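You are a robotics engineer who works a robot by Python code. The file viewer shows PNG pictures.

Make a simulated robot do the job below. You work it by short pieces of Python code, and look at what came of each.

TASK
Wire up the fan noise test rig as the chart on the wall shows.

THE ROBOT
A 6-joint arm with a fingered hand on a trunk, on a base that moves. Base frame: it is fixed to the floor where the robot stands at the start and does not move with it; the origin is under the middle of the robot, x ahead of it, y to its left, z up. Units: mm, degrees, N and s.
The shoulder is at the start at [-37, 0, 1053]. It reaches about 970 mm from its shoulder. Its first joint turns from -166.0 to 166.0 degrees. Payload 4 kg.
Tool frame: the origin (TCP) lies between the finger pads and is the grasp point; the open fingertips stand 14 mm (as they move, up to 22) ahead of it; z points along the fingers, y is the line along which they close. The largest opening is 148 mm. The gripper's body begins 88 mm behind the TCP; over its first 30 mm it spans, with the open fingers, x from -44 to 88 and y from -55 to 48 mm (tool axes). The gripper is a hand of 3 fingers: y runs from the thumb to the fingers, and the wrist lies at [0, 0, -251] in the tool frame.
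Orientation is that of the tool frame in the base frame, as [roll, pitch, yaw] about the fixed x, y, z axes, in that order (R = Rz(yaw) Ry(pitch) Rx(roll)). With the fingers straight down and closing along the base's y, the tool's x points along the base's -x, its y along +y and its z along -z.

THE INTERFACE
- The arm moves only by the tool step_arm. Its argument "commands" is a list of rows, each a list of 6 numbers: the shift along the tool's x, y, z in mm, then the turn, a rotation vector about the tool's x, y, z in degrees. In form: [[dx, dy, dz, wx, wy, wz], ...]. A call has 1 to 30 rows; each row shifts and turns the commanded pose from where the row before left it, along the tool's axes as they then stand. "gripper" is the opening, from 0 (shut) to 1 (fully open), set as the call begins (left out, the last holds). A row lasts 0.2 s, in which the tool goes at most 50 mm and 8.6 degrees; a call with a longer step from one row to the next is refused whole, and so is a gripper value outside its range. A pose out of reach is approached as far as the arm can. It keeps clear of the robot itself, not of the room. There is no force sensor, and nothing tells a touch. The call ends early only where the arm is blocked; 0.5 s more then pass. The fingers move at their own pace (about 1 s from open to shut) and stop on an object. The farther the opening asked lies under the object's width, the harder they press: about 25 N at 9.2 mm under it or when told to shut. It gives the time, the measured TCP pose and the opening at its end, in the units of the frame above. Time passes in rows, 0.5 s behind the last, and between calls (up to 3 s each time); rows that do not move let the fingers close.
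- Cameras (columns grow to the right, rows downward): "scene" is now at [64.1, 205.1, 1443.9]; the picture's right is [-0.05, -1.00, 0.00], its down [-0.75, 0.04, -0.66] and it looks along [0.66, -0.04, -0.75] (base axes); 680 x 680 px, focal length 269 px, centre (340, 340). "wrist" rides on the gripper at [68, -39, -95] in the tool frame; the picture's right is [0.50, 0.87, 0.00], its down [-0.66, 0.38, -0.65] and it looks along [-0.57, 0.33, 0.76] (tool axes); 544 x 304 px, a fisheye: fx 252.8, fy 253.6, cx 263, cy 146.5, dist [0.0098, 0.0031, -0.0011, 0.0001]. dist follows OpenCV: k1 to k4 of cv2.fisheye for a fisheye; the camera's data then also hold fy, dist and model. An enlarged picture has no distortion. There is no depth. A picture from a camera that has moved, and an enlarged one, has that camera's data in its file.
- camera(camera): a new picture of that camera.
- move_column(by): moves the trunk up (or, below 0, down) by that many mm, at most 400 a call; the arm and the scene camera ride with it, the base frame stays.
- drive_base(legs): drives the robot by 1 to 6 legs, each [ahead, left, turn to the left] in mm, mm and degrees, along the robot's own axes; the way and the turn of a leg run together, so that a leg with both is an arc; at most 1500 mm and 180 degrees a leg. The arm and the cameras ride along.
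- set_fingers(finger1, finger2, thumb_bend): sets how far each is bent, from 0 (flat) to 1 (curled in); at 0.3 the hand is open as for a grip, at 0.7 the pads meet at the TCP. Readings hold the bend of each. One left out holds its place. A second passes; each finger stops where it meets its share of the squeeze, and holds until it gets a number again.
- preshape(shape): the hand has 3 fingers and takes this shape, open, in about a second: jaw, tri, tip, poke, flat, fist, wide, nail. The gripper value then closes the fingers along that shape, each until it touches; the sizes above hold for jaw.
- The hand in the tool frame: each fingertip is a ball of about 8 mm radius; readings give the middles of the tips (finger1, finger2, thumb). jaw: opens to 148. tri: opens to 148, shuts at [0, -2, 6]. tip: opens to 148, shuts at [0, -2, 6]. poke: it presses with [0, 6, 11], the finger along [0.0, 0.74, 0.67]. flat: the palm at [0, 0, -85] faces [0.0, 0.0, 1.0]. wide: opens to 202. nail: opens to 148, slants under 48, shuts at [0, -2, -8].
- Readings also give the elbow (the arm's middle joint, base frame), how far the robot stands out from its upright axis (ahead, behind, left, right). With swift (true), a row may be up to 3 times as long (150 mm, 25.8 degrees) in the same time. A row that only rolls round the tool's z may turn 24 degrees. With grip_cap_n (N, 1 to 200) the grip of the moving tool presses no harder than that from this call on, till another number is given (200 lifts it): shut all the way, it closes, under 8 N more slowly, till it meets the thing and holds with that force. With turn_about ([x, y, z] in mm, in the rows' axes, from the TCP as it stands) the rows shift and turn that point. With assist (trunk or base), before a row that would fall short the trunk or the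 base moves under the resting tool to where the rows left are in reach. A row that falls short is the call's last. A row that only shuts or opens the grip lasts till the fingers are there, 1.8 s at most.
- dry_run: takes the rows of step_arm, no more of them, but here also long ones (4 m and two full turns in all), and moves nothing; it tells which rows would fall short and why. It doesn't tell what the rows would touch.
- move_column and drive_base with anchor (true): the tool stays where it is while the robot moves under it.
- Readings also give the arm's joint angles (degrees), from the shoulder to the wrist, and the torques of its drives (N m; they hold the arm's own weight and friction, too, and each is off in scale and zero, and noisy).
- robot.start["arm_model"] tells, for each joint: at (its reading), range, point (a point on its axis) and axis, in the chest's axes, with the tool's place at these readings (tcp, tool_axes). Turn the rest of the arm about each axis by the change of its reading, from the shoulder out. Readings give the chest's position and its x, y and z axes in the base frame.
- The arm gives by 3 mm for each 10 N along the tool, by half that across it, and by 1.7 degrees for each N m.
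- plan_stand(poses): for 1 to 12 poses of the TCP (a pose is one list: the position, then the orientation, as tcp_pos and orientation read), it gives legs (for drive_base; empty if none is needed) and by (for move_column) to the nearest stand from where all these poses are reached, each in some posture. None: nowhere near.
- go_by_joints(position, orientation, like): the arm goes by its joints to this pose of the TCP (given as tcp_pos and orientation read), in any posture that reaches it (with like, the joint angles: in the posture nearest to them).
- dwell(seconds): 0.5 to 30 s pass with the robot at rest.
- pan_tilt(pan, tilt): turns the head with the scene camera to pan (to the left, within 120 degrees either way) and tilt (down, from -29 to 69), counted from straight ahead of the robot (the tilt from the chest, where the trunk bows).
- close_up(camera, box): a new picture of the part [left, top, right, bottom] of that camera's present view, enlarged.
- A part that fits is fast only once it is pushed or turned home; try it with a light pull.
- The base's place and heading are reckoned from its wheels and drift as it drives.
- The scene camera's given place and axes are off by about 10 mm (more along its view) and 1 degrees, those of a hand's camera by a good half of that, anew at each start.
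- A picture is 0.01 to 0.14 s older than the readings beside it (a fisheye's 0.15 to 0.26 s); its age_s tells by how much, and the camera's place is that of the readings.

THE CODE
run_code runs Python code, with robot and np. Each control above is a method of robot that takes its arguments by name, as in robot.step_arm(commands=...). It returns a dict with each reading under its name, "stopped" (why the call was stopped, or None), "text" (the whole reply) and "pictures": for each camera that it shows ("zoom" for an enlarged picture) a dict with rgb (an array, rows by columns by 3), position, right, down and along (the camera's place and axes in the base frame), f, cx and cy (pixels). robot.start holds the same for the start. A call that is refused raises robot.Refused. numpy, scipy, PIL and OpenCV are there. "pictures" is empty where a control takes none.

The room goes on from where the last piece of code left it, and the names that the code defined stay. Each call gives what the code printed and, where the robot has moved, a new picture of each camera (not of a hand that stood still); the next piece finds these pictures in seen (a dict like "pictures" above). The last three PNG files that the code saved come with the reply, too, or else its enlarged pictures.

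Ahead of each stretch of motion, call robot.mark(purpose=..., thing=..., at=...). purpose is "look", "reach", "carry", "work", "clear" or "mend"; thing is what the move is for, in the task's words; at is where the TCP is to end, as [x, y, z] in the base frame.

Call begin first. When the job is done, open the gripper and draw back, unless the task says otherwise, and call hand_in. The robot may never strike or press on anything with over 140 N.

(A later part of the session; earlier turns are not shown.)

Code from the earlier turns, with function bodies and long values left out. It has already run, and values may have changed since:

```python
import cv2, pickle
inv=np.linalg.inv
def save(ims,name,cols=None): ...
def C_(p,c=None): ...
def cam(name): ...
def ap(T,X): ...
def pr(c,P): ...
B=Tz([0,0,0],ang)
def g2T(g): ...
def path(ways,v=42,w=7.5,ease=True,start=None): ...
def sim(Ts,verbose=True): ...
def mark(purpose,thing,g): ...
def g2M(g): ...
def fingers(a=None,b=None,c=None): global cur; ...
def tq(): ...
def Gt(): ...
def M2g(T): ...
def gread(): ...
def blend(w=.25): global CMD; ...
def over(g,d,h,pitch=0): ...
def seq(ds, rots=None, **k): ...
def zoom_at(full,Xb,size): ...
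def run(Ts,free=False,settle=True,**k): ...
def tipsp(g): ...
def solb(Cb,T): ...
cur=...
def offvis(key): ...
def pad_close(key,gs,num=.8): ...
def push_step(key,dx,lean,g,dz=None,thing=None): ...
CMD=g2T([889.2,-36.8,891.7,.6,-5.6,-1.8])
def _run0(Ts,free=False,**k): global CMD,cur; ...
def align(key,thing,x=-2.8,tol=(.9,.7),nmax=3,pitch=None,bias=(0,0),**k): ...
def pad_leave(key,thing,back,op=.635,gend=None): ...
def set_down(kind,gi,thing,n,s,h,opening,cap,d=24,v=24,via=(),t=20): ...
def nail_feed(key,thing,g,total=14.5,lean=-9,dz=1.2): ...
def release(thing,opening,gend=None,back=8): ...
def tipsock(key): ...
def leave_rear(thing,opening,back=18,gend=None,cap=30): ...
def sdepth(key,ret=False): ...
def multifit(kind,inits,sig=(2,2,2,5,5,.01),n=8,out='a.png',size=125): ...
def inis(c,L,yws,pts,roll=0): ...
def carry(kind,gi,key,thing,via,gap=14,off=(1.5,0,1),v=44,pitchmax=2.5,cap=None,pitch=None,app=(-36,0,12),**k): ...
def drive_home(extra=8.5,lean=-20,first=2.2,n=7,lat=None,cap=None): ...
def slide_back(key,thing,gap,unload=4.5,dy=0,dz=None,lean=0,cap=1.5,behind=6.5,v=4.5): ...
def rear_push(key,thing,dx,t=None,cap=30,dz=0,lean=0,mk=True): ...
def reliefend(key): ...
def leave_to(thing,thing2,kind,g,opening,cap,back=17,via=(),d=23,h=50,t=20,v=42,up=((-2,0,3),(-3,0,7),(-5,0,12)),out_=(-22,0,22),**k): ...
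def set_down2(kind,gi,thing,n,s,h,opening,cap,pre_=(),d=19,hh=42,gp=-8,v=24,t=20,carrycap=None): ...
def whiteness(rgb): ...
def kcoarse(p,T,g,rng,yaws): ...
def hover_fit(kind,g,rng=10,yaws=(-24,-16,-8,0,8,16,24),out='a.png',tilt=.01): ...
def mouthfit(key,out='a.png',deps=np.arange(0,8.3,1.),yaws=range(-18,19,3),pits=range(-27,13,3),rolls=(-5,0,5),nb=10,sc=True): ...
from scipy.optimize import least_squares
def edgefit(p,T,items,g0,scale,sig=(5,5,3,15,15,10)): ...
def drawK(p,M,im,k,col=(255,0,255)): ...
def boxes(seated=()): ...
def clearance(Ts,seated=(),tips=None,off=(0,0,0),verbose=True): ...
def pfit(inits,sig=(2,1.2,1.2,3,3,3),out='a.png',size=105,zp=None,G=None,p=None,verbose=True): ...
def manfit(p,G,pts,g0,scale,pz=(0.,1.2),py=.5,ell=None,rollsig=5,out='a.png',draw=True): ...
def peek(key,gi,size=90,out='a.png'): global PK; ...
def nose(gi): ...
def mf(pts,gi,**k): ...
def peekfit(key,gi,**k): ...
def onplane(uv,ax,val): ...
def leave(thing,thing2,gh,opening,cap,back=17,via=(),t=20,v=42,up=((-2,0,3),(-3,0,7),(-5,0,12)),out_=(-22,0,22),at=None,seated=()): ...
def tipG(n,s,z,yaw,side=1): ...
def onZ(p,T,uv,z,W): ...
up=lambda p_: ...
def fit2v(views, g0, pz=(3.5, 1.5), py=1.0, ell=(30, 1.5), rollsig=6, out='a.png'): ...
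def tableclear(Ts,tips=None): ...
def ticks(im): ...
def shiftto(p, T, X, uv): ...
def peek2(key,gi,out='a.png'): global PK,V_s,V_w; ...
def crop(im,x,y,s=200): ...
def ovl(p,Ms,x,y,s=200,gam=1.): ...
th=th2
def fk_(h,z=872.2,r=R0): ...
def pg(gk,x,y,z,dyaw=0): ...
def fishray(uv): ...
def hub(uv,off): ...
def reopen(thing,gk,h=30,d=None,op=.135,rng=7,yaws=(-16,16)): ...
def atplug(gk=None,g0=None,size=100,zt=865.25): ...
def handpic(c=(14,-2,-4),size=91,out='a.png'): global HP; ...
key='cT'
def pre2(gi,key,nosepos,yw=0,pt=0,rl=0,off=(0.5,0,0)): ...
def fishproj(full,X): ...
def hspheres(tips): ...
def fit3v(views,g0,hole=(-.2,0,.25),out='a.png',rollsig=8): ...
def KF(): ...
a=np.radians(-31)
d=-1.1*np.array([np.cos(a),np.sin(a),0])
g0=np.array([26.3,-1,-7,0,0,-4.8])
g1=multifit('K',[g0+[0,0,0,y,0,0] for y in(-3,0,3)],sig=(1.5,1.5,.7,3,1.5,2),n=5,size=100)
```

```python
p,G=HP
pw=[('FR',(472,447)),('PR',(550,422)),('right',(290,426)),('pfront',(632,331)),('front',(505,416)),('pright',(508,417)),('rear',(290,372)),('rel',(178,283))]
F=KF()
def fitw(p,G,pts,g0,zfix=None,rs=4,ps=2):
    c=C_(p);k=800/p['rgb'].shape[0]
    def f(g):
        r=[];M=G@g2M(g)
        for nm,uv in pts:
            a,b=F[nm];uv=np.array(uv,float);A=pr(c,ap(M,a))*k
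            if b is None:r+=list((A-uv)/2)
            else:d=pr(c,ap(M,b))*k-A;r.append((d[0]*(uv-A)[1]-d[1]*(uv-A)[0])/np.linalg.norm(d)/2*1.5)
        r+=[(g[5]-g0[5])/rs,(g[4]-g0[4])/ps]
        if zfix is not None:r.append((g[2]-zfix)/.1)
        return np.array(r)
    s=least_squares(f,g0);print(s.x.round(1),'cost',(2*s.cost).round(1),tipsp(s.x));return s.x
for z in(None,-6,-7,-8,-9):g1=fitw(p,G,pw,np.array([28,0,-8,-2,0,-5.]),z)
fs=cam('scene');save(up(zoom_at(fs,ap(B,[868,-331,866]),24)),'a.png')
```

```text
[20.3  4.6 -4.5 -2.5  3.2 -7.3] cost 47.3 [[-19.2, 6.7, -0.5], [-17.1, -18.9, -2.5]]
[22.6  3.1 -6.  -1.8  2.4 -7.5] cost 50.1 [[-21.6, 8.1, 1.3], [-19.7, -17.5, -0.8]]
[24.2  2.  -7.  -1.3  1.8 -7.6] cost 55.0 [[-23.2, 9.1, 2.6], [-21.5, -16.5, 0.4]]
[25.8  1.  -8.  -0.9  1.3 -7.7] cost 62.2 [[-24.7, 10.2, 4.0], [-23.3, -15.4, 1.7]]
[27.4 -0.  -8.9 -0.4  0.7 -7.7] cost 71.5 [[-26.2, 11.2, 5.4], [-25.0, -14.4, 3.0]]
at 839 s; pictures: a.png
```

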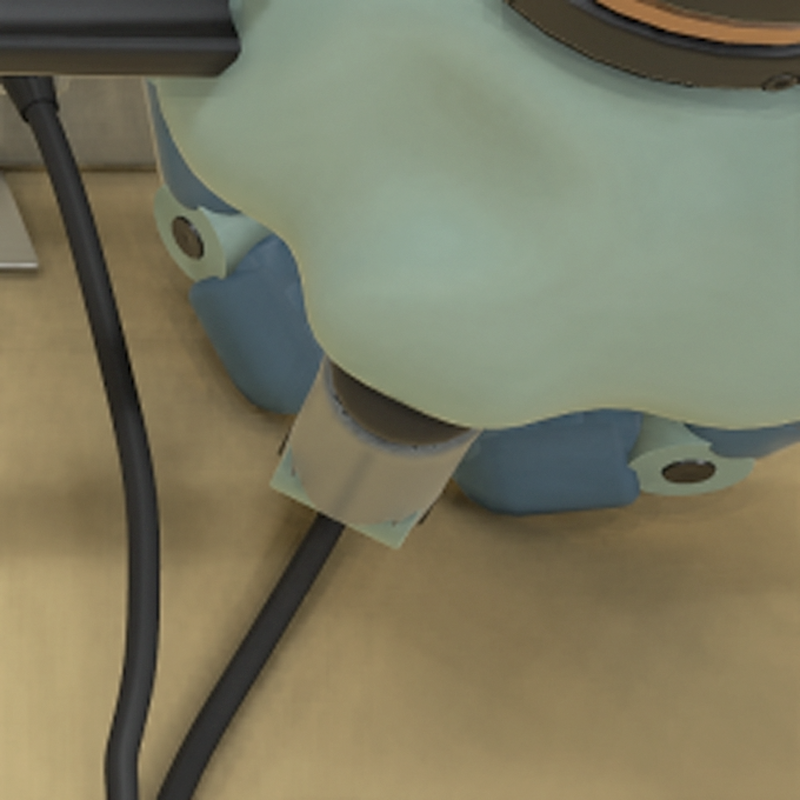

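```python
a=np.radians(-36);d=-1.2*np.array([np.cos(a),np.sin(a),0])
seq([[0,0,.3],[0,0,0],d,d,d],grip_cap_n=1);tq();print(ap(inv(Gt()),np.array(cur['fingertips'])).round(1).tolist(),gread());handpic((14,-2,-4),91,'b.png')
g0=np.array([28,0,865.25-gread()[2],0,0,-4.8])
g1=multifit('K',[g0+[0,0,0,y,0,0] for y in(-4,0,4)]+[g0+[2,0,0,0,0,0]],sig=(1.5,1.5,.3,3,1.,1),n=5,size=100);print(g0,g1,tipsp(g1))
```

```text
t 840.8 G [ 860.5 -325.8  870.6  -36.1    0.     4.5] read-cmd [ 0.5 -0.7  2.8  0.  -0.1  0.4] q [ 8 22 91 -6 35 33] tips [[13.0, 7.5, -4.6], [-14.3, 7.4, -5.2], [0.4, 26.8, -42.8]] [0.71, 0.71, 1.0]
tq [  0.09 -15.54  -3.97   0.24   0.51   0.02]
[[3.3, 13.0, -4.6], [3.0, -14.3, -4.0], [8.3, 0.4, 37.9]] [ 860.99 -326.57  873.4   -36.05   -0.1     4.9 ]
4.37 [28.7  0.1 -7.8 -1.4  1.  -7.2] [[-25.8, 11.8, 4.3], [-25.4, -15.4, 1.4]]
4.37 [28.6  0.2 -7.7 -1.5  1.  -7.2] [[-25.7, 11.7, 4.2], [-25.3, -15.5, 1.3]]
4.36 [28.6  0.2 -7.7 -1.4  1.  -7.2] [[-25.7, 11.7, 4.2], [-25.3, -15.4, 1.3]]
4.36 [28.6  0.2 -7.7 -1.4  1.  -7.2] [[-25.7, 11.7, 4.2], [-25.3, -15.4, 1.3]]
[28.    0.   -8.15  0.    0.   -4.8 ] [28.68  0.14 -7.81 -1.41  0.98 -7.23] [[-25.8, 11.8, 4.3], [-25.4, -15.4, 1.4]]
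at 841 s; pictures: scene, wrist, b.png, a.png
```

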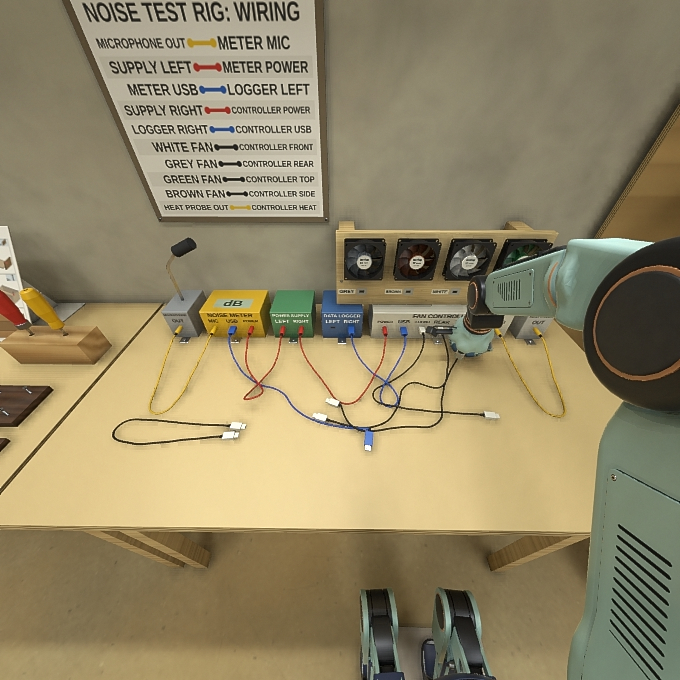

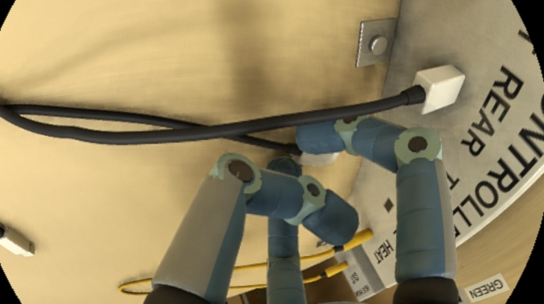

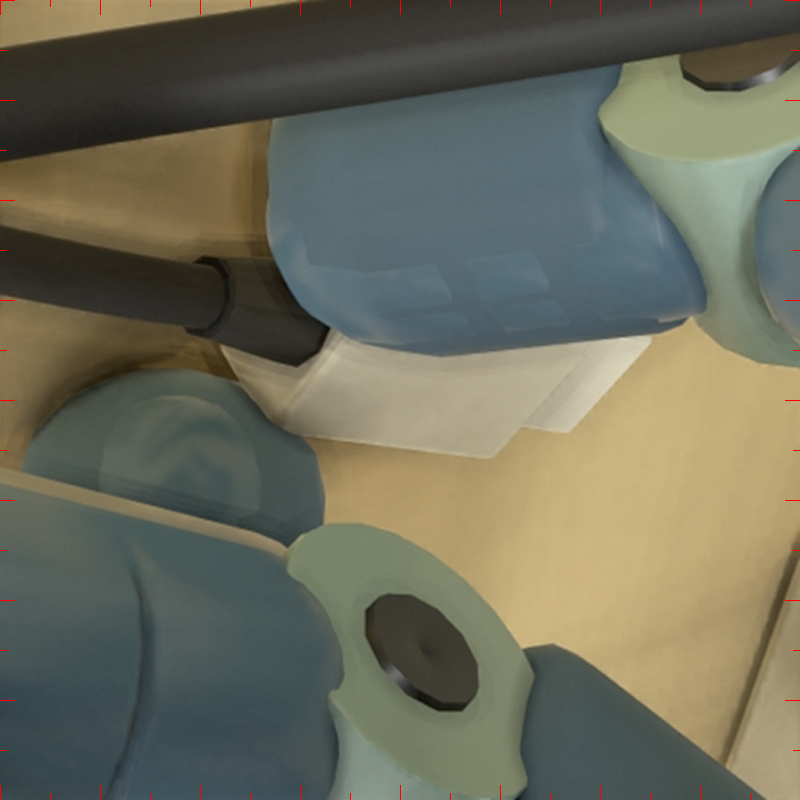

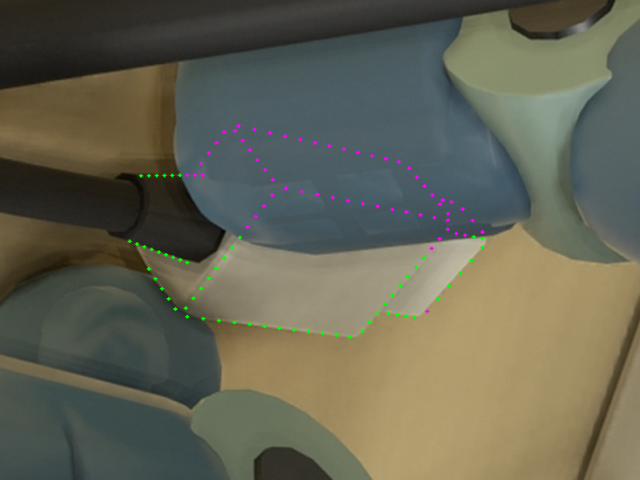

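```python
seq([[-.3,.2,1.1],[-.3,.2,1.0]]);tq();print(ap(inv(Gt()),np.array(cur['fingertips'])).round(1).tolist(),gread());handpic((14,-2,-4),91,'b.png')
g0=np.array([29.5,0,865.25-gread()[2],0,0,-4.8])
g1=multifit('K',[g0+[0,0,0,y,0,0] for y in(-3,1)],sig=(1.5,1.5,.3,3,1.,1),n=5,size=100);print(g0,g1,tipsp(g1))
```

```text
t 841.9 G [ 859.9 -325.4  872.7  -36.1   -0.     4.5] read-cmd [-0.2  0.2  0.6  0.   0.   0.4] q [ 8 22 91 -6 35 33] tips [[13.0, 7.5, -4.6], [-13.3, 6.5, -5.8], [0.4, 26.8, -42.8]] [0.71, 0.71, 1.0]
tq [  0.36 -18.62  -6.6   -0.05  -0.25   0.09]
[[3.3, 13.0, -4.6], [1.9, -13.3, -3.8], [8.3, 0.4, 37.9]] [ 859.67 -325.27  873.3   -36.05   -0.      4.9 ]
4.71 [28.3 -1.3 -7.9 -5.   0.5 -6.2] [[-26.2, 11.6, 4.5], [-25.3, -14.6, 2.4]]
4.71 [28.2 -1.3 -7.9 -5.1  0.5 -6.2] [[-26.1, 11.6, 4.4], [-25.1, -14.7, 2.3]]
[29.5   0.   -8.05  0.    0.   -4.8 ] [28.3  -1.32 -7.95 -5.04  0.48 -6.24] [[-26.2, 11.6, 4.5], [-25.3, -14.6, 2.4]]
at 842 s; pictures: scene, wrist, b.png, a.png
```

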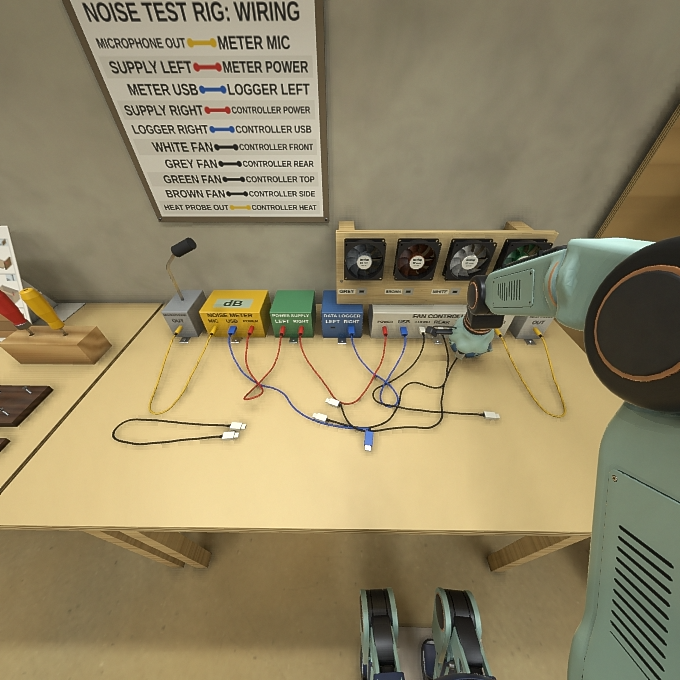

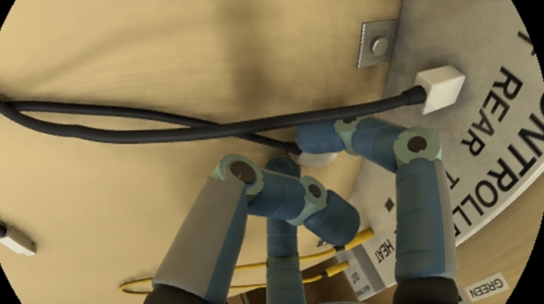

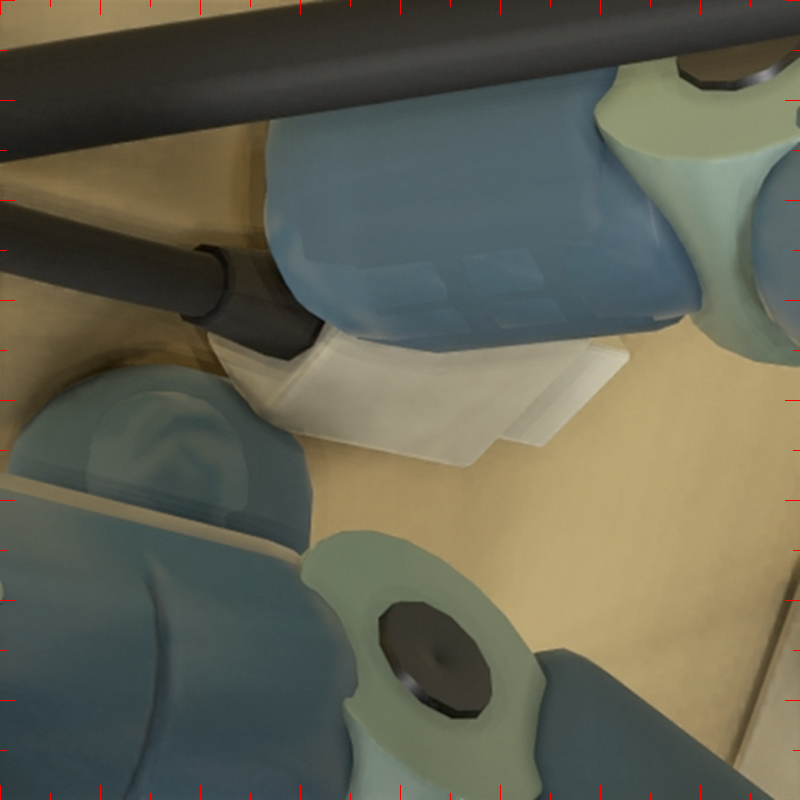

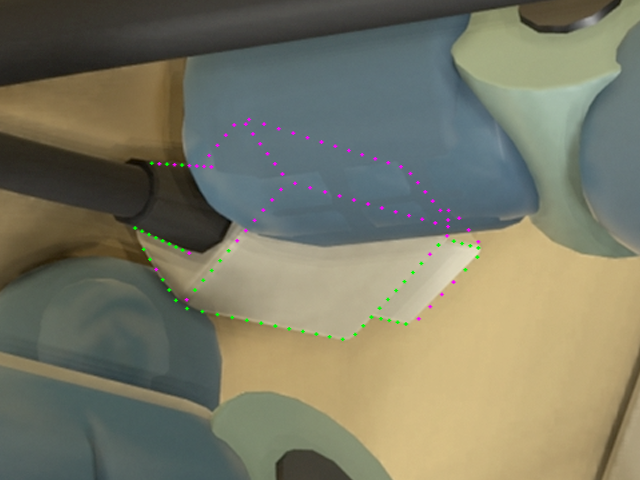

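```python
a=np.radians(-36);d=-1.3*np.array([np.cos(a),np.sin(a),0])+.4*np.array([np.sin(a),-np.cos(a),0])
seq([d+[0,0,-.3]]);tq();print(ap(inv(Gt()),np.array(cur['fingertips'])).round(1).tolist(),gread());handpic((14,-2,-4),91,'b.png')
g0=np.array([29.5,0,865.25-gread()[2],0,0,-4.8])
g1=multifit('K',[g0+[0,0,0,y,0,0] for y in(-6,-2)],sig=(1.5,1.5,.3,3,1.,1),n=5,size=100);print(g0,g1,tipsp(g1))
```

```text
t 842.6 G [ 858.6 -325.   872.4  -36.1   -0.     4.5] read-cmd [-0.3 -0.4  0.6  0.   0.   0.4] q [ 8 22 92 -6 35 34] tips [[13.5, 6.9, -3.7], [-13.1, 7.5, -6.0], [-0.4, 26.6, -43.2]] [0.7, 0.71, 1.0]
tq [ -0.12 -17.44  -5.74   0.11   0.03   0.07]
[[3.0, 13.5, -5.6], [2.8, -13.1, -3.2], [8.0, -0.4, 38.2]] [ 858.25 -325.4   873.    -36.05   -0.      4.9 ]
4.49 [28.4 -1.  -7.7 -5.9  1.7 -5.8] [[-26.8, 11.6, 2.5], [-24.4, -15.0, 2.2]]
4.49 [28.5 -1.  -7.8 -5.8  1.7 -5.8] [[-26.9, 11.7, 2.5], [-24.5, -14.9, 2.3]]
[29.5   0.   -7.75  0.    0.   -4.8 ] [28.39 -0.97 -7.72 -5.85  1.72 -5.78] [[-26.8, 11.6, 2.5], [-24.4, -15.0, 2.2]]
at 843 s; pictures: scene, wrist, b.png, a.png
```

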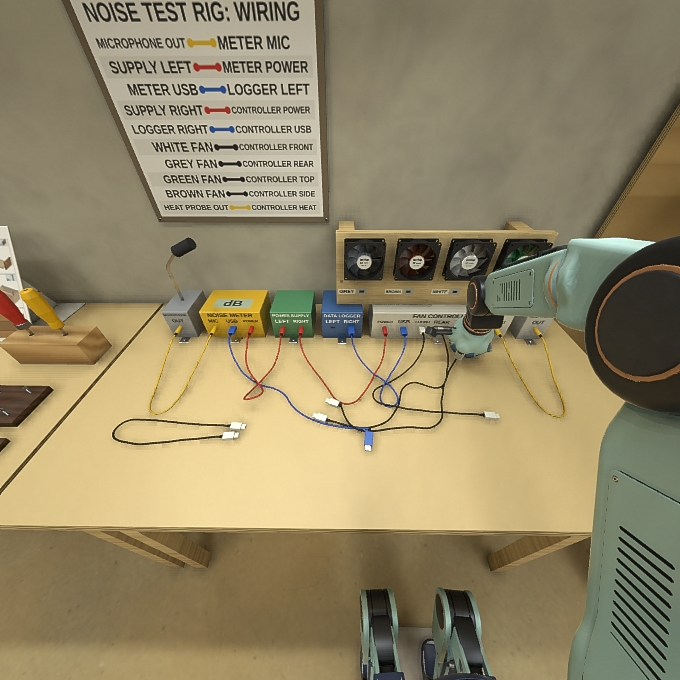

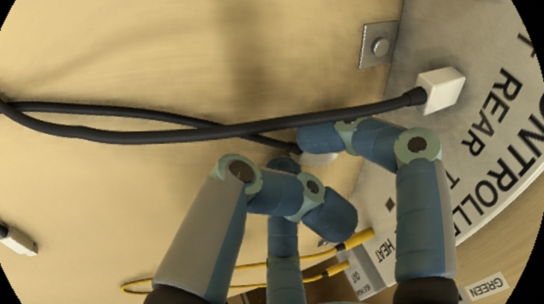

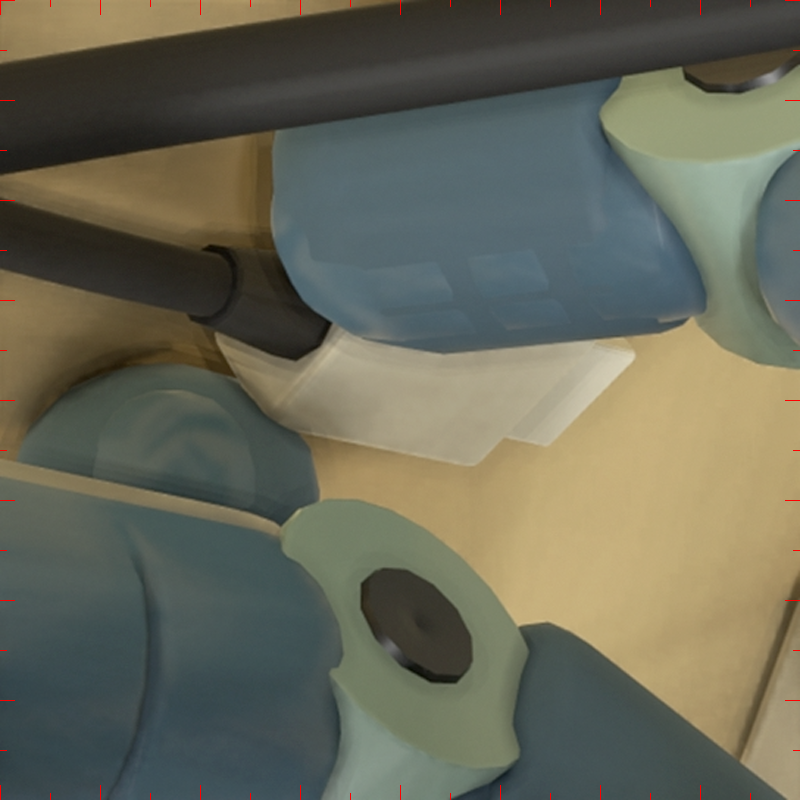

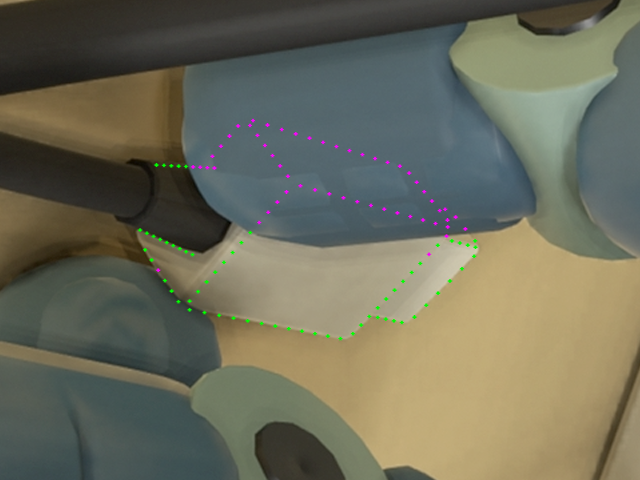

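```python
run([CMD,CMD],settle=False,grip_cap_n=14);fingers(.97,None,.97);tq();print(gread());handpic((14,-2,-4),91,'b.png')
g0=np.array([29.5,0,865.25-gread()[2],0,0,-4.8])
g1=multifit('K',[g0+[0,0,0,y,0,0] for y in(-6,-2,3)],sig=(1.5,1.5,.5,3,3.,3),n=5,size=100);print(g0,g1,tipsp(g1))
```

```text
t 843.3 G [ 858.6 -325.   872.4  -36.1    0.     4.5] read-cmd [-0.3 -0.3  0.6  0.  -0.   0.4] q [ 8 22 92 -6 35 34] tips [[13.5, 6.9, -3.7], [-13.1, 7.5, -6.0], [0.5, 26.9, -43.5]] [0.7, 0.71, 1.0]
t 844.5 G [ 858.6 -325.   872.4  -36.1    0.     4.5] read-cmd [-0.9  1.7  2.7  0.   0.   0.3] q [ 8 22 92 -6 35 34] tips [[10.6, 6.2, -2.5], [-8.7, 6.1, -5.0], [0.5, 27.3, -41.3]] [0.71, 0.72, 1.0]
tips in G [[2.8, 10.6, -7.0], [1.8, -8.7, -4.7], [9.3, 0.5, 36.7]]
tq [  0.09 -15.12  -4.44   0.09   0.17   0.11]
[ 857.63 -323.26  875.1   -36.05    0.      4.8 ]
3.55 [31.1 -0.8 -9.7 -6.2  1.6 -5.8] [[-29.5, 8.0, 2.7], [-28.4, -11.4, 3.1]]
3.55 [31.  -0.8 -9.7 -6.2  1.7 -5.8] [[-29.4, 8.0, 2.7], [-28.3, -11.4, 3.1]]
3.47 [31.4 -1.2 -9.9 -3.5  1.8 -4.6] [[-29.4, 9.8, 2.8], [-29.3, -9.6, 3.6]]
[29.5   0.   -9.85  0.    0.   -4.8 ] [31.08 -0.81 -9.72 -6.2   1.64 -5.82] [[-29.5, 8.0, 2.7], [-28.4, -11.4, 3.1]]
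at 845 s; pictures: scene, wrist, b.png, a.png
```

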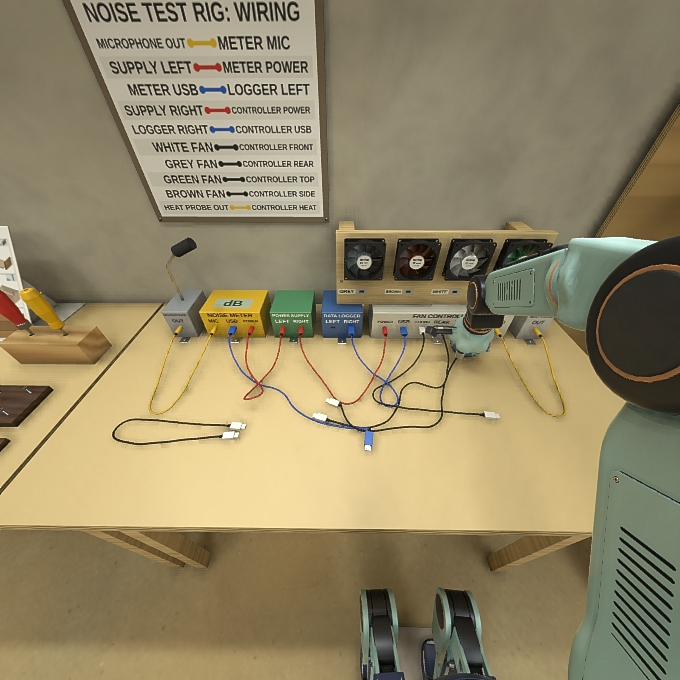

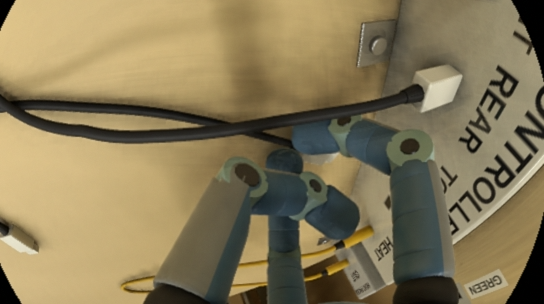

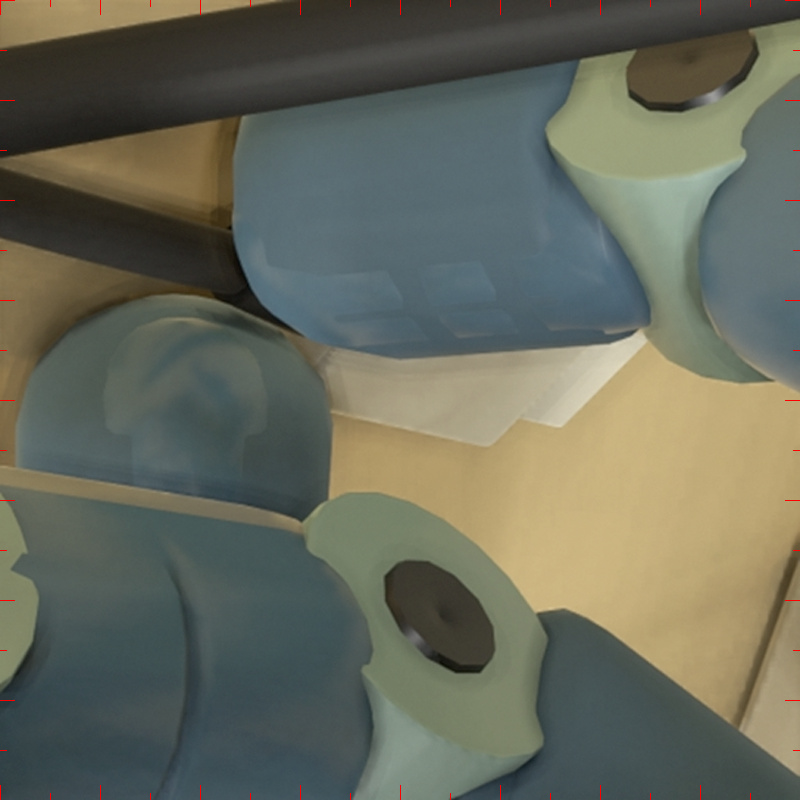

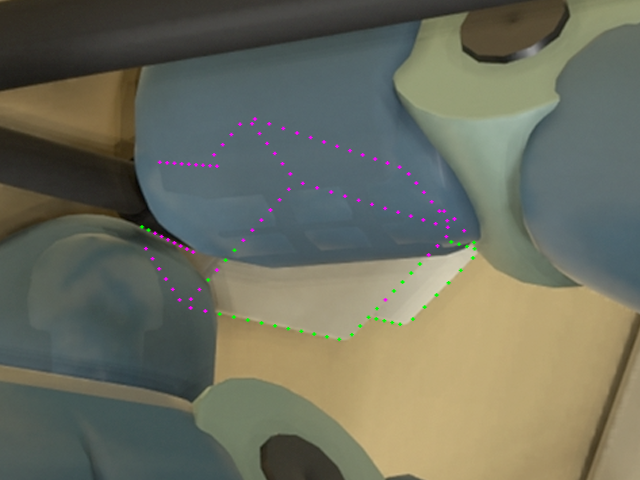

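```python
mark('carry',th,pre2([30.5,-1,-9,-4,0,-5],key,[-7,0,0]))
seq([[0,0,3],[.5,-.5,4],[1.5,-1.5,6]],grip_cap_n=22);tq();print(ap(inv(Gt()),np.array(cur['fingertips'])).round(1).tolist());handpic((14,-2,-4),91,'b.png')
```

```text
t 846.0 G [ 860.6 -327.   885.4  -36.1    0.     4.5] read-cmd [-1.  -0.2  0.7 -0.   0.1  0.3] q [ 8 21 90 -6 37 33] tips [[10.3, 5.6, -3.8], [-7.8, 4.7, -3.0], [0.2, 27.5, -40.0]] [0.71, 0.72, 1.0]
tq [  0.5  -18.99  -7.21  -0.01  -0.32   0.05]
[[1.7, 10.3, -6.0], [1.2, -7.8, -7.0], [9.9, 0.2, 35.5]]
at 846 s; pictures: scene, wrist, b.png
```

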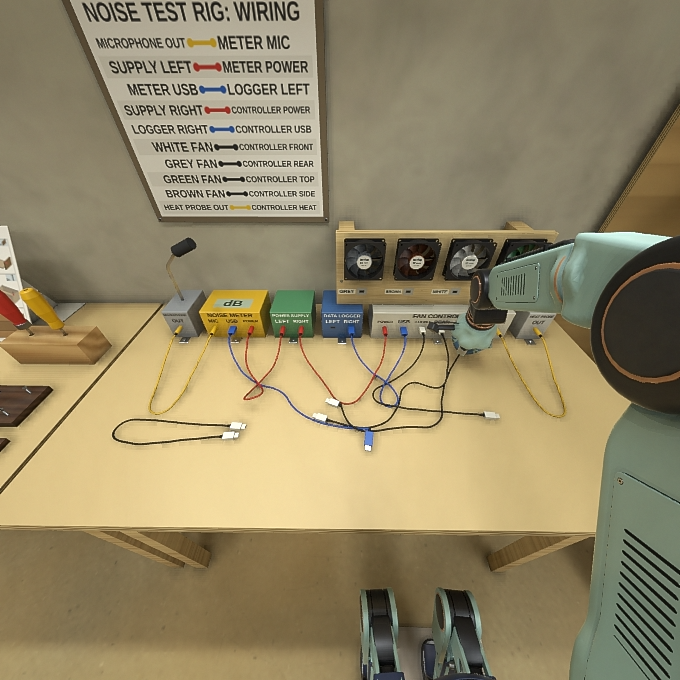

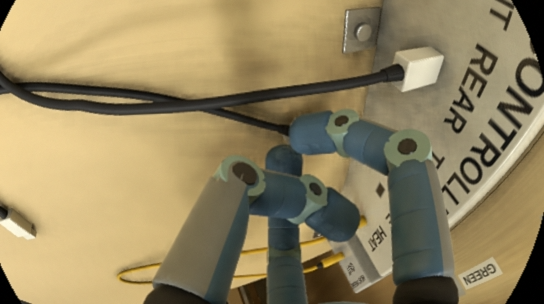

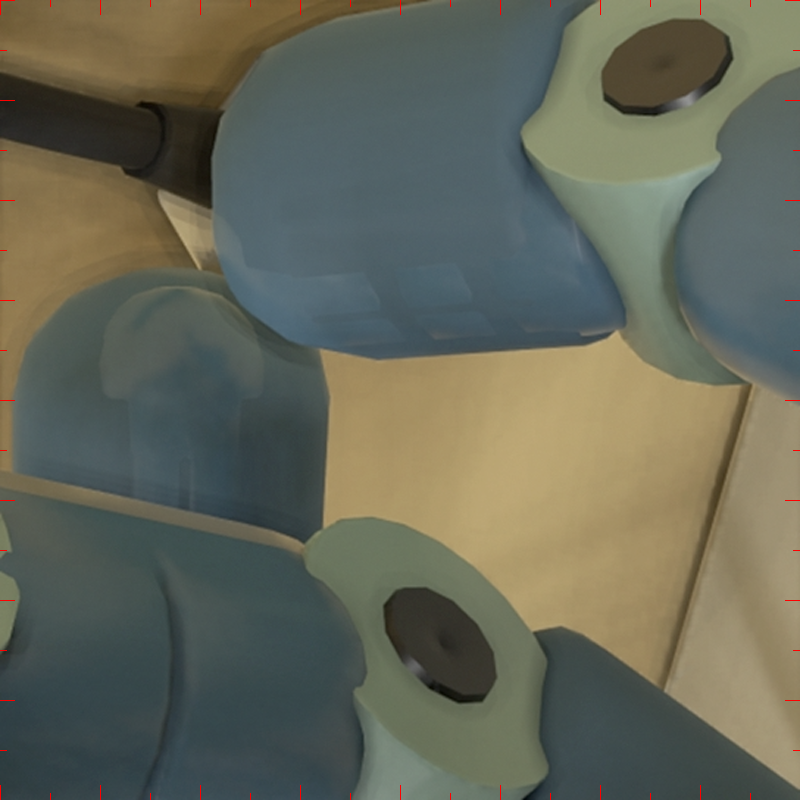

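```python
gk=M2g(g2M([857.63,-323.26,875.1,-36.05,0,4.8])@g2M([31.1,-.8,-9.7,-6.2,0,-4.8]));gk[4:]=0;gk[2]=865.25;print(gk)
gh=over(gk,22,29)+[0,0,0,0,0,2];mark('mend',th,over(gk,28.5,4.6))
Ts=path([gh],v=8,ease=False)+[g2T(gh)];clearance(Ts,('cR',))
run(Ts,gripper=.11,grip_cap_n=30,free=True,settle=False);fingers(None,1.0,None);blend(.3)
gk=hover_fit('K',gk,rng=7,yaws=(-12,12))
```

```text
[ 882.78 -341.55  865.25  -42.23    0.      0.  ]
{'ctrl': (2.9, 2, 9), 'cR': (10.3, 0, 6), 'cRr': (12.3, 0, 5)}
t 846.8 G [ 866.5 -326.8  894.4  -42.2    0.     2. ] read-cmd [-0.1 -0.2  0.5 -0.   0.1 -0. ] q [  6  23  86 -13  43  45] tips [[14.5, 7.6, -8.3], [-13.7, 7.3, -7.7], [0.5, -16.0, -7.9]] [0.71, 0.71, 0.59]
t 847.9 G [ 866.5 -326.8  894.4  -42.2    0.     2. ] read-cmd [-0.2 -0.3  0.5  0.1 -0.  -0. ] q [  6  23  86 -13  43  45] tips [[14.5, 7.6, -8.3], [-13.7, 7.3, -7.7], [0.2, 25.2, -34.4]] [0.71, 0.71, 0.97]
tips in G [[2.1, 14.5, -1.1], [2.0, -13.7, -1.7], [9.7, 0.2, 29.5]]
K [ 885.  -342.9  864.6  -37.6    0.     0. ] score 5.4 table by vision 860.7
at 848 s; pictures: scene, wrist, a.png
```

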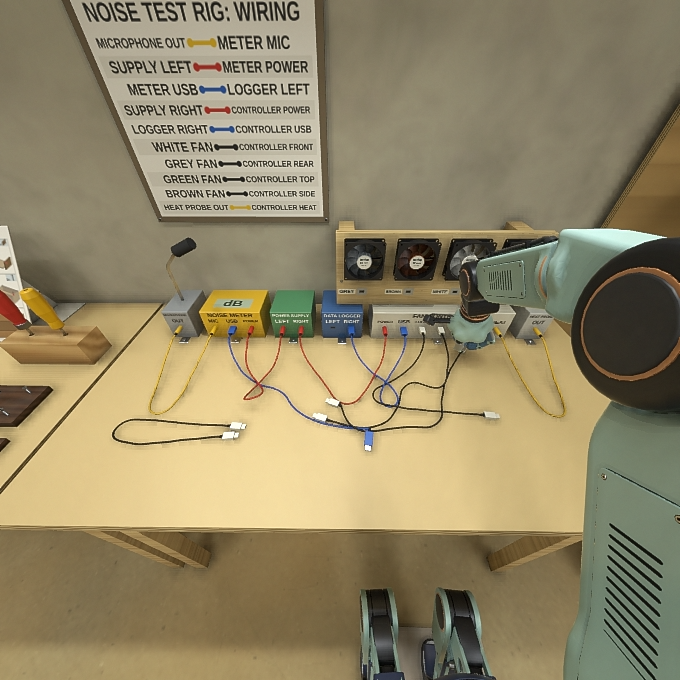

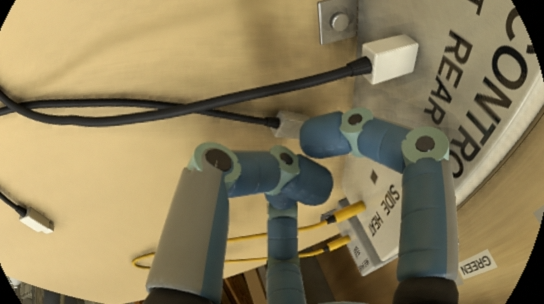

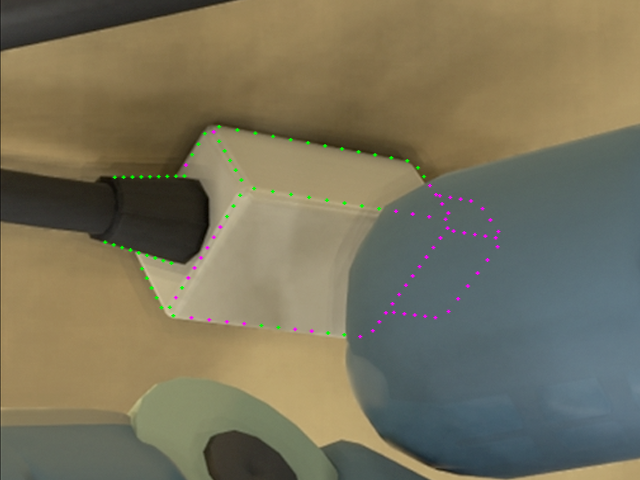

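```python
gk[2]=865.25
for pit,dy,rl in [(0,0,0),(0,-2,0),(0,-2,2),(0,-3,3),(0,0,3),(0,-5,0),(0,-5,2)]:
    g=over(gk,28.8,4.6,pit)+[0,0,0,dy,0,rl];print(pit,dy,rl,end=' ');clearance([g2T(g)],('cR',))
r=robot.camera(camera='wrist');print(r.get('fingertips'),r.get('bend'))
```

```text
0 0 0 {'ctrl': (7.5, 0, 9), 'cR': (-3.2, 0, 8), 'cRr': (1.0, 0, 8)}
0 -2 0 {'ctrl': (6.3, 0, 9), 'cR': (-2.0, 0, 8), 'cRr': (2.2, 0, 8)}
0 -2 2 {'ctrl': (7.3, 0, 9), 'cR': (-0.3, 0, 8), 'cRr': (3.8, 0, 8)}
0 -3 3 {'ctrl': (7.3, 0, 9), 'cR': (1.1, 0, 8), 'cRr': (5.2, 0, 8)}
0 0 3 {'ctrl': (9.0, 0, 9), 'cR': (-0.5, 0, 8), 'cRr': (3.5, 0, 8)}
0 -5 0 {'ctrl': (4.6, 0, 9), 'cR': (-0.1, 0, 8), 'cRr': (4.1, 0, 8)}
0 -5 2 {'ctrl': (5.6, 0, 9), 'cR': (1.5, 0, 8), 'cRr': (5.6, 0, 8)}
None None
at 848 s; pictures: none, as the robot has not moved
```

```python
gh=over(gk,28.6,4.5)+[0,0,0,-4.5,0,3];Ts=path([over(gk,28.6,16)+[0,0,0,-4.5,0,3],gh],v=12,w=8);ok=sim(Ts)[0];c=clearance(Ts,('cR',));print(gh)
mark('reach',th,gh);run(Ts,grip_cap_n=13);tq()
g0=M2g(inv(g2M(gread()))@g2M(gk));print(g0,gread())
g1=multifit('K',[g0+[0,0,0,y,0,0] for y in(-3,0,3)]+[g0+[1.5,0,0,0,0,0],g0+[-1.5,0,0,0,0,0]],sig=(1.5,1.5,.5,2,.01,.01),n=5,size=100);print(g1,tipsp(g1))
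```

```text
sim ok True n 4 end [  7.  24.  89. -13.  38.  45.   0.] min [  6.  23.  86. -13.  38.  44.   0.] max [  7.  24.  89. -12.  43.  45.   0.] min|J6| 38.0 maxstep [0. 1. 1. 0. 2. 0.]
{'ctrl': (1.6, 0, 9), 'cR': (2.1, 4, 8), 'cRr': (6.2, 4, 8)}
[ 862.36 -325.49  869.75  -42.07    0.      3.  ]
t 849.6 G [ 862.4 -325.5  869.8  -42.1    0.     3. ] read-cmd [-0.9  0.1  0.7 -0.1 -0.1  0.2] q [  6  24  89 -13  38  45] tips [[14.5, 7.6, -8.3], [-13.7, 7.3, -7.7], [0.4, 28.3, -41.8]] [0.71, 0.71, 1.0]
tq [  0.55 -19.24  -7.17  -0.08  -0.3    0.06]
[29.25  2.47 -5.38  4.57  0.35 -3.18] [ 861.49 -325.34  870.43  -42.15   -0.1     3.2 ]
3.71 [29.2  1.1 -5.9  4.1  0.4 -3.2] [[-26.1, 15.0, 5.5], [-28.2, -13.1, 3.3]]
3.69 [28.3  1.7 -5.4  4.4  0.4 -3.2] [[-25.2, 14.6, 5.0], [-27.4, -13.5, 2.8]]
3.69 [29.1  1.3 -5.9  4.3  0.4 -3.2] [[-25.9, 14.9, 5.5], [-28.1, -13.1, 3.2]]
3.69 [28.2  1.8 -5.3  4.5  0.4 -3.2] [[-25.0, 14.5, 4.9], [-27.3, -13.5, 2.7]]
[29.18  1.11 -5.92  4.06  0.35 -3.18] [[-26.1, 15.0, 5.5], [-28.2, -13.1, 3.3]]
at 850 s; pictures: scene, wrist, a.png
```

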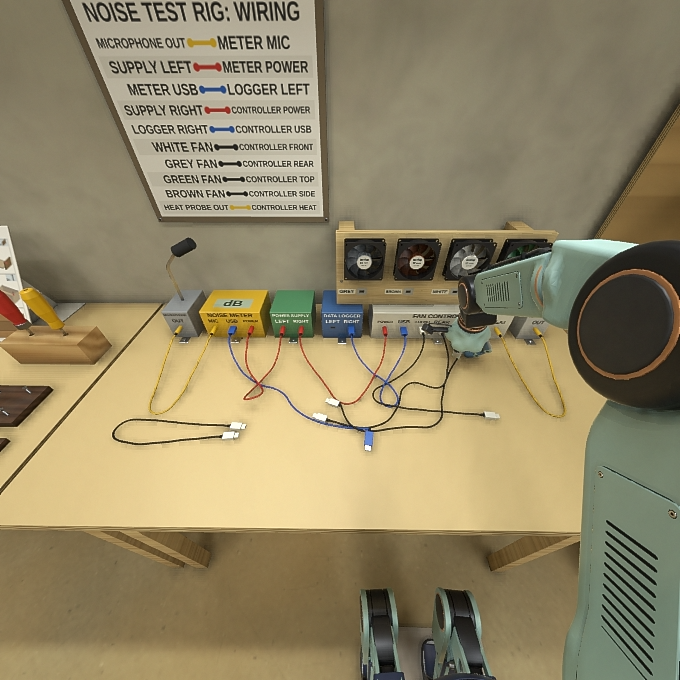

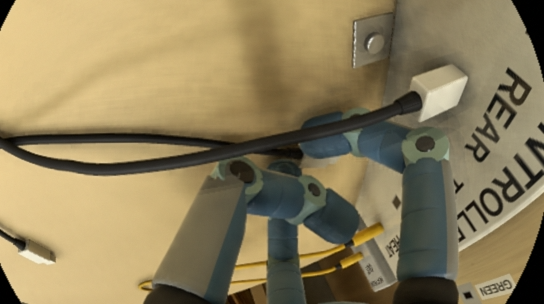

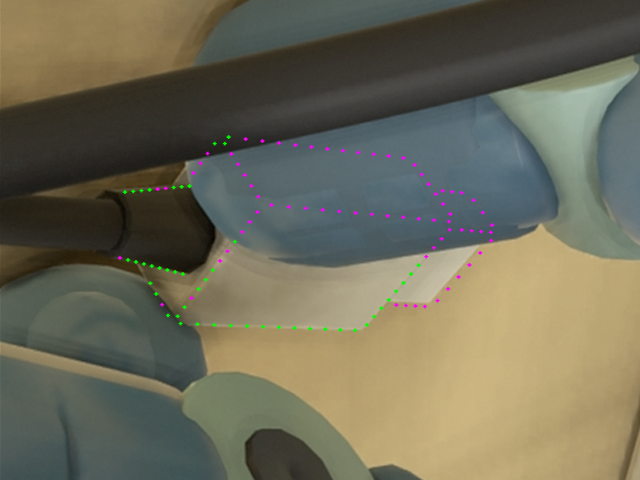

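```python
fingers(.965,None,.965);tq();print(gread());handpic((14,-2,-4),91,'b.png')
g0=np.array([29,1,865.25-gread()[2],2,0,-3.2])
g1=multifit('K',[g0+[0,0,0,y,0,0] for y in(-4,0,4)],sig=(1.5,1.5,.5,3,3.,3),n=5,size=100);print(g0,g1,tipsp(g1))
```

```text
t 850.9 G [ 862.4 -325.5  869.8  -42.1    0.     3. ] read-cmd [-0.6  0.2  0.2 -0.1 -0.   0.2] q [  6  24  89 -13  38  45] tips [[8.4, 2.3, -11.1], [-9.0, 4.5, -10.1], [-0.3, 26.6, -41.8]] [0.75, 0.74, 1.0]
tips in G [[-3.9, 8.4, -0.2], [-1.4, -9.0, -0.4], [8.5, -0.3, 36.9]]
tq [  0.36 -19.43  -6.99  -0.1   -0.32   0.09]
[ 861.72 -325.32  869.92  -42.15   -0.      3.2 ]
3.14 [32.2  0.3 -4.   0.9  3.6  2.6] [[-36.1, 8.7, 1.1], [-34.0, -8.7, 1.8]]
3.08 [31.5 -0.2 -4.2  9.7  0.3  0.8] [[-33.4, 14.5, 3.6], [-34.0, -3.1, 3.6]]
2.87 [30.8  0.9 -3.8  3.5  1.5 -5.2] [[-34.2, 9.4, 3.6], [-32.8, -8.1, 1.9]]
[29.    1.   -4.67  2.    0.   -3.2 ] [32.23  0.33 -3.99  0.87  3.61  2.6 ] [[-36.1, 8.7, 1.1], [-34.0, -8.7, 1.8]]
at 851 s; pictures: scene, wrist, b.png, a.png
```

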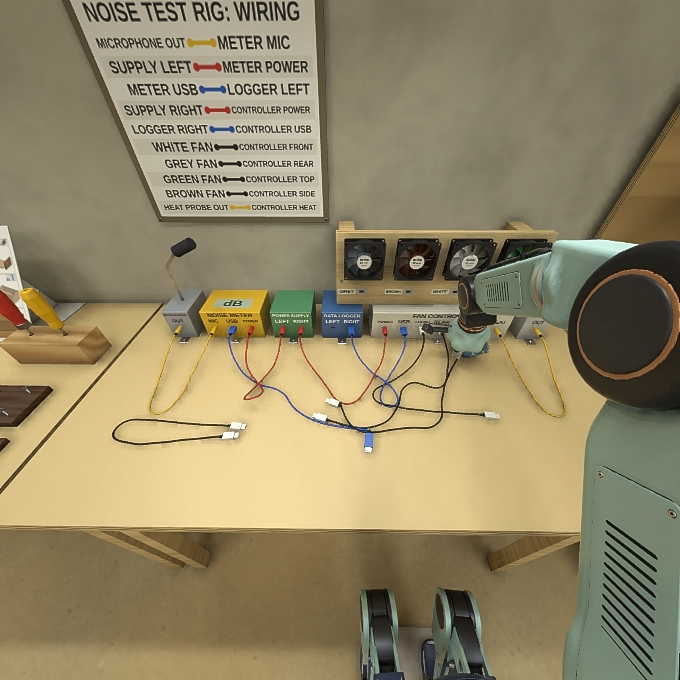

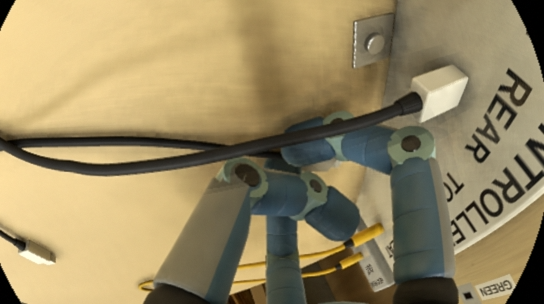

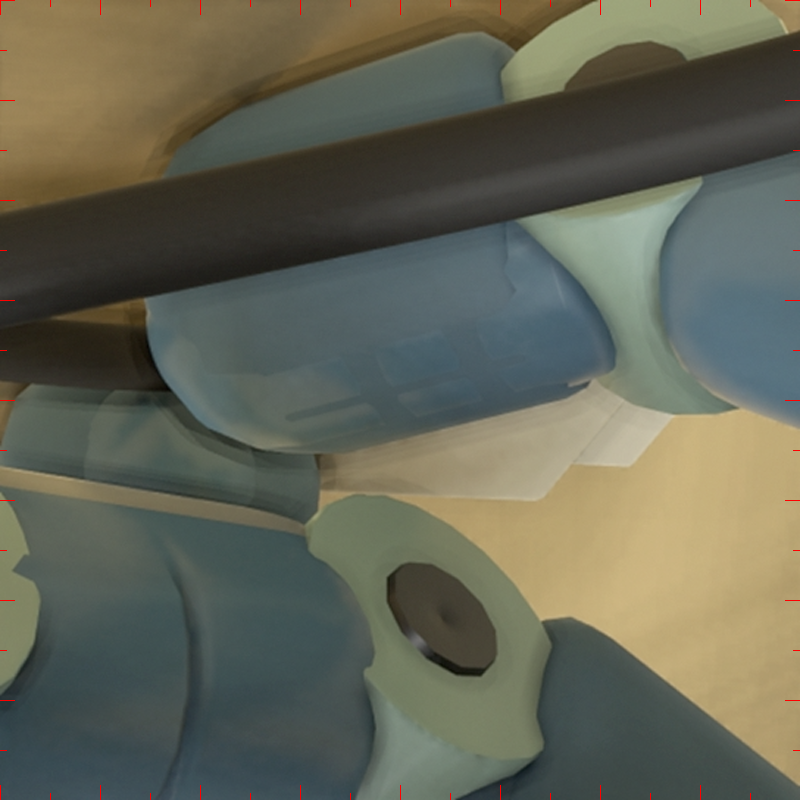

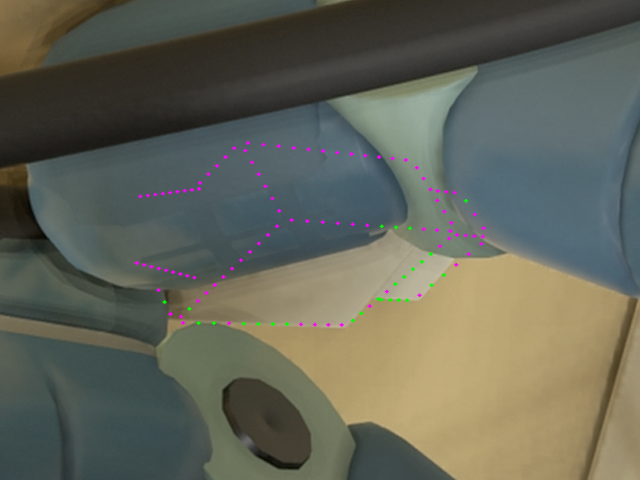

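```python
p,G=HP
save(cv2.resize(up(p)[360:540,290:710],None,fx=3,fy=3,interpolation=cv2.INTER_CUBIC),'a.png')
pw=[('FR',(541,500)),('PR',(630,466)),('right',(322,490)),('pfront',(672,414)),('front',(575,464)),('pright',(580,464)),('front',(620,405))]
for z in(None,-2,-3,-4,-4.7,-5.5):g1=fitw(p,G,pw,np.array([30,0,-4.7,2,0,-3.2]),z,rs=8,ps=6)
fs=cam('scene');save(up(zoom_at(fs,ap(B,[868,-331,866]),24)),'b.png')
```

```text
[13.5 11.3  5.2 -1.5  3.8 -9.1] cost 4.5 [[-16.9, -2.3, -7.0], [-14.0, -19.4, -9.8]]
[26.8  3.2 -2.   2.2  1.6 -6.6] cost 8.6 [[-30.4, 6.2, 1.6], [-28.7, -11.1, -0.5]]
[28.6  2.1 -3.   2.8  1.3 -6.3] cost 9.7 [[-32.1, 7.6, 2.9], [-30.6, -9.8, 0.8]]
[30.4  1.  -4.   3.3  1.  -5.9] cost 10.8 [[-33.8, 9.0, 4.1], [-32.4, -8.4, 2.2]]
[31.7  0.2 -4.7  3.6  0.7 -5.7] cost 11.7 [[-35.0, 10.0, 5.0], [-33.7, -7.4, 3.1]]
[33.2 -0.7 -5.5  4.1  0.5 -5.4] cost 12.8 [[-36.3, 11.2, 6.0], [-35.1, -6.3, 4.2]]
at 851 s; pictures: a.png, b.png
```

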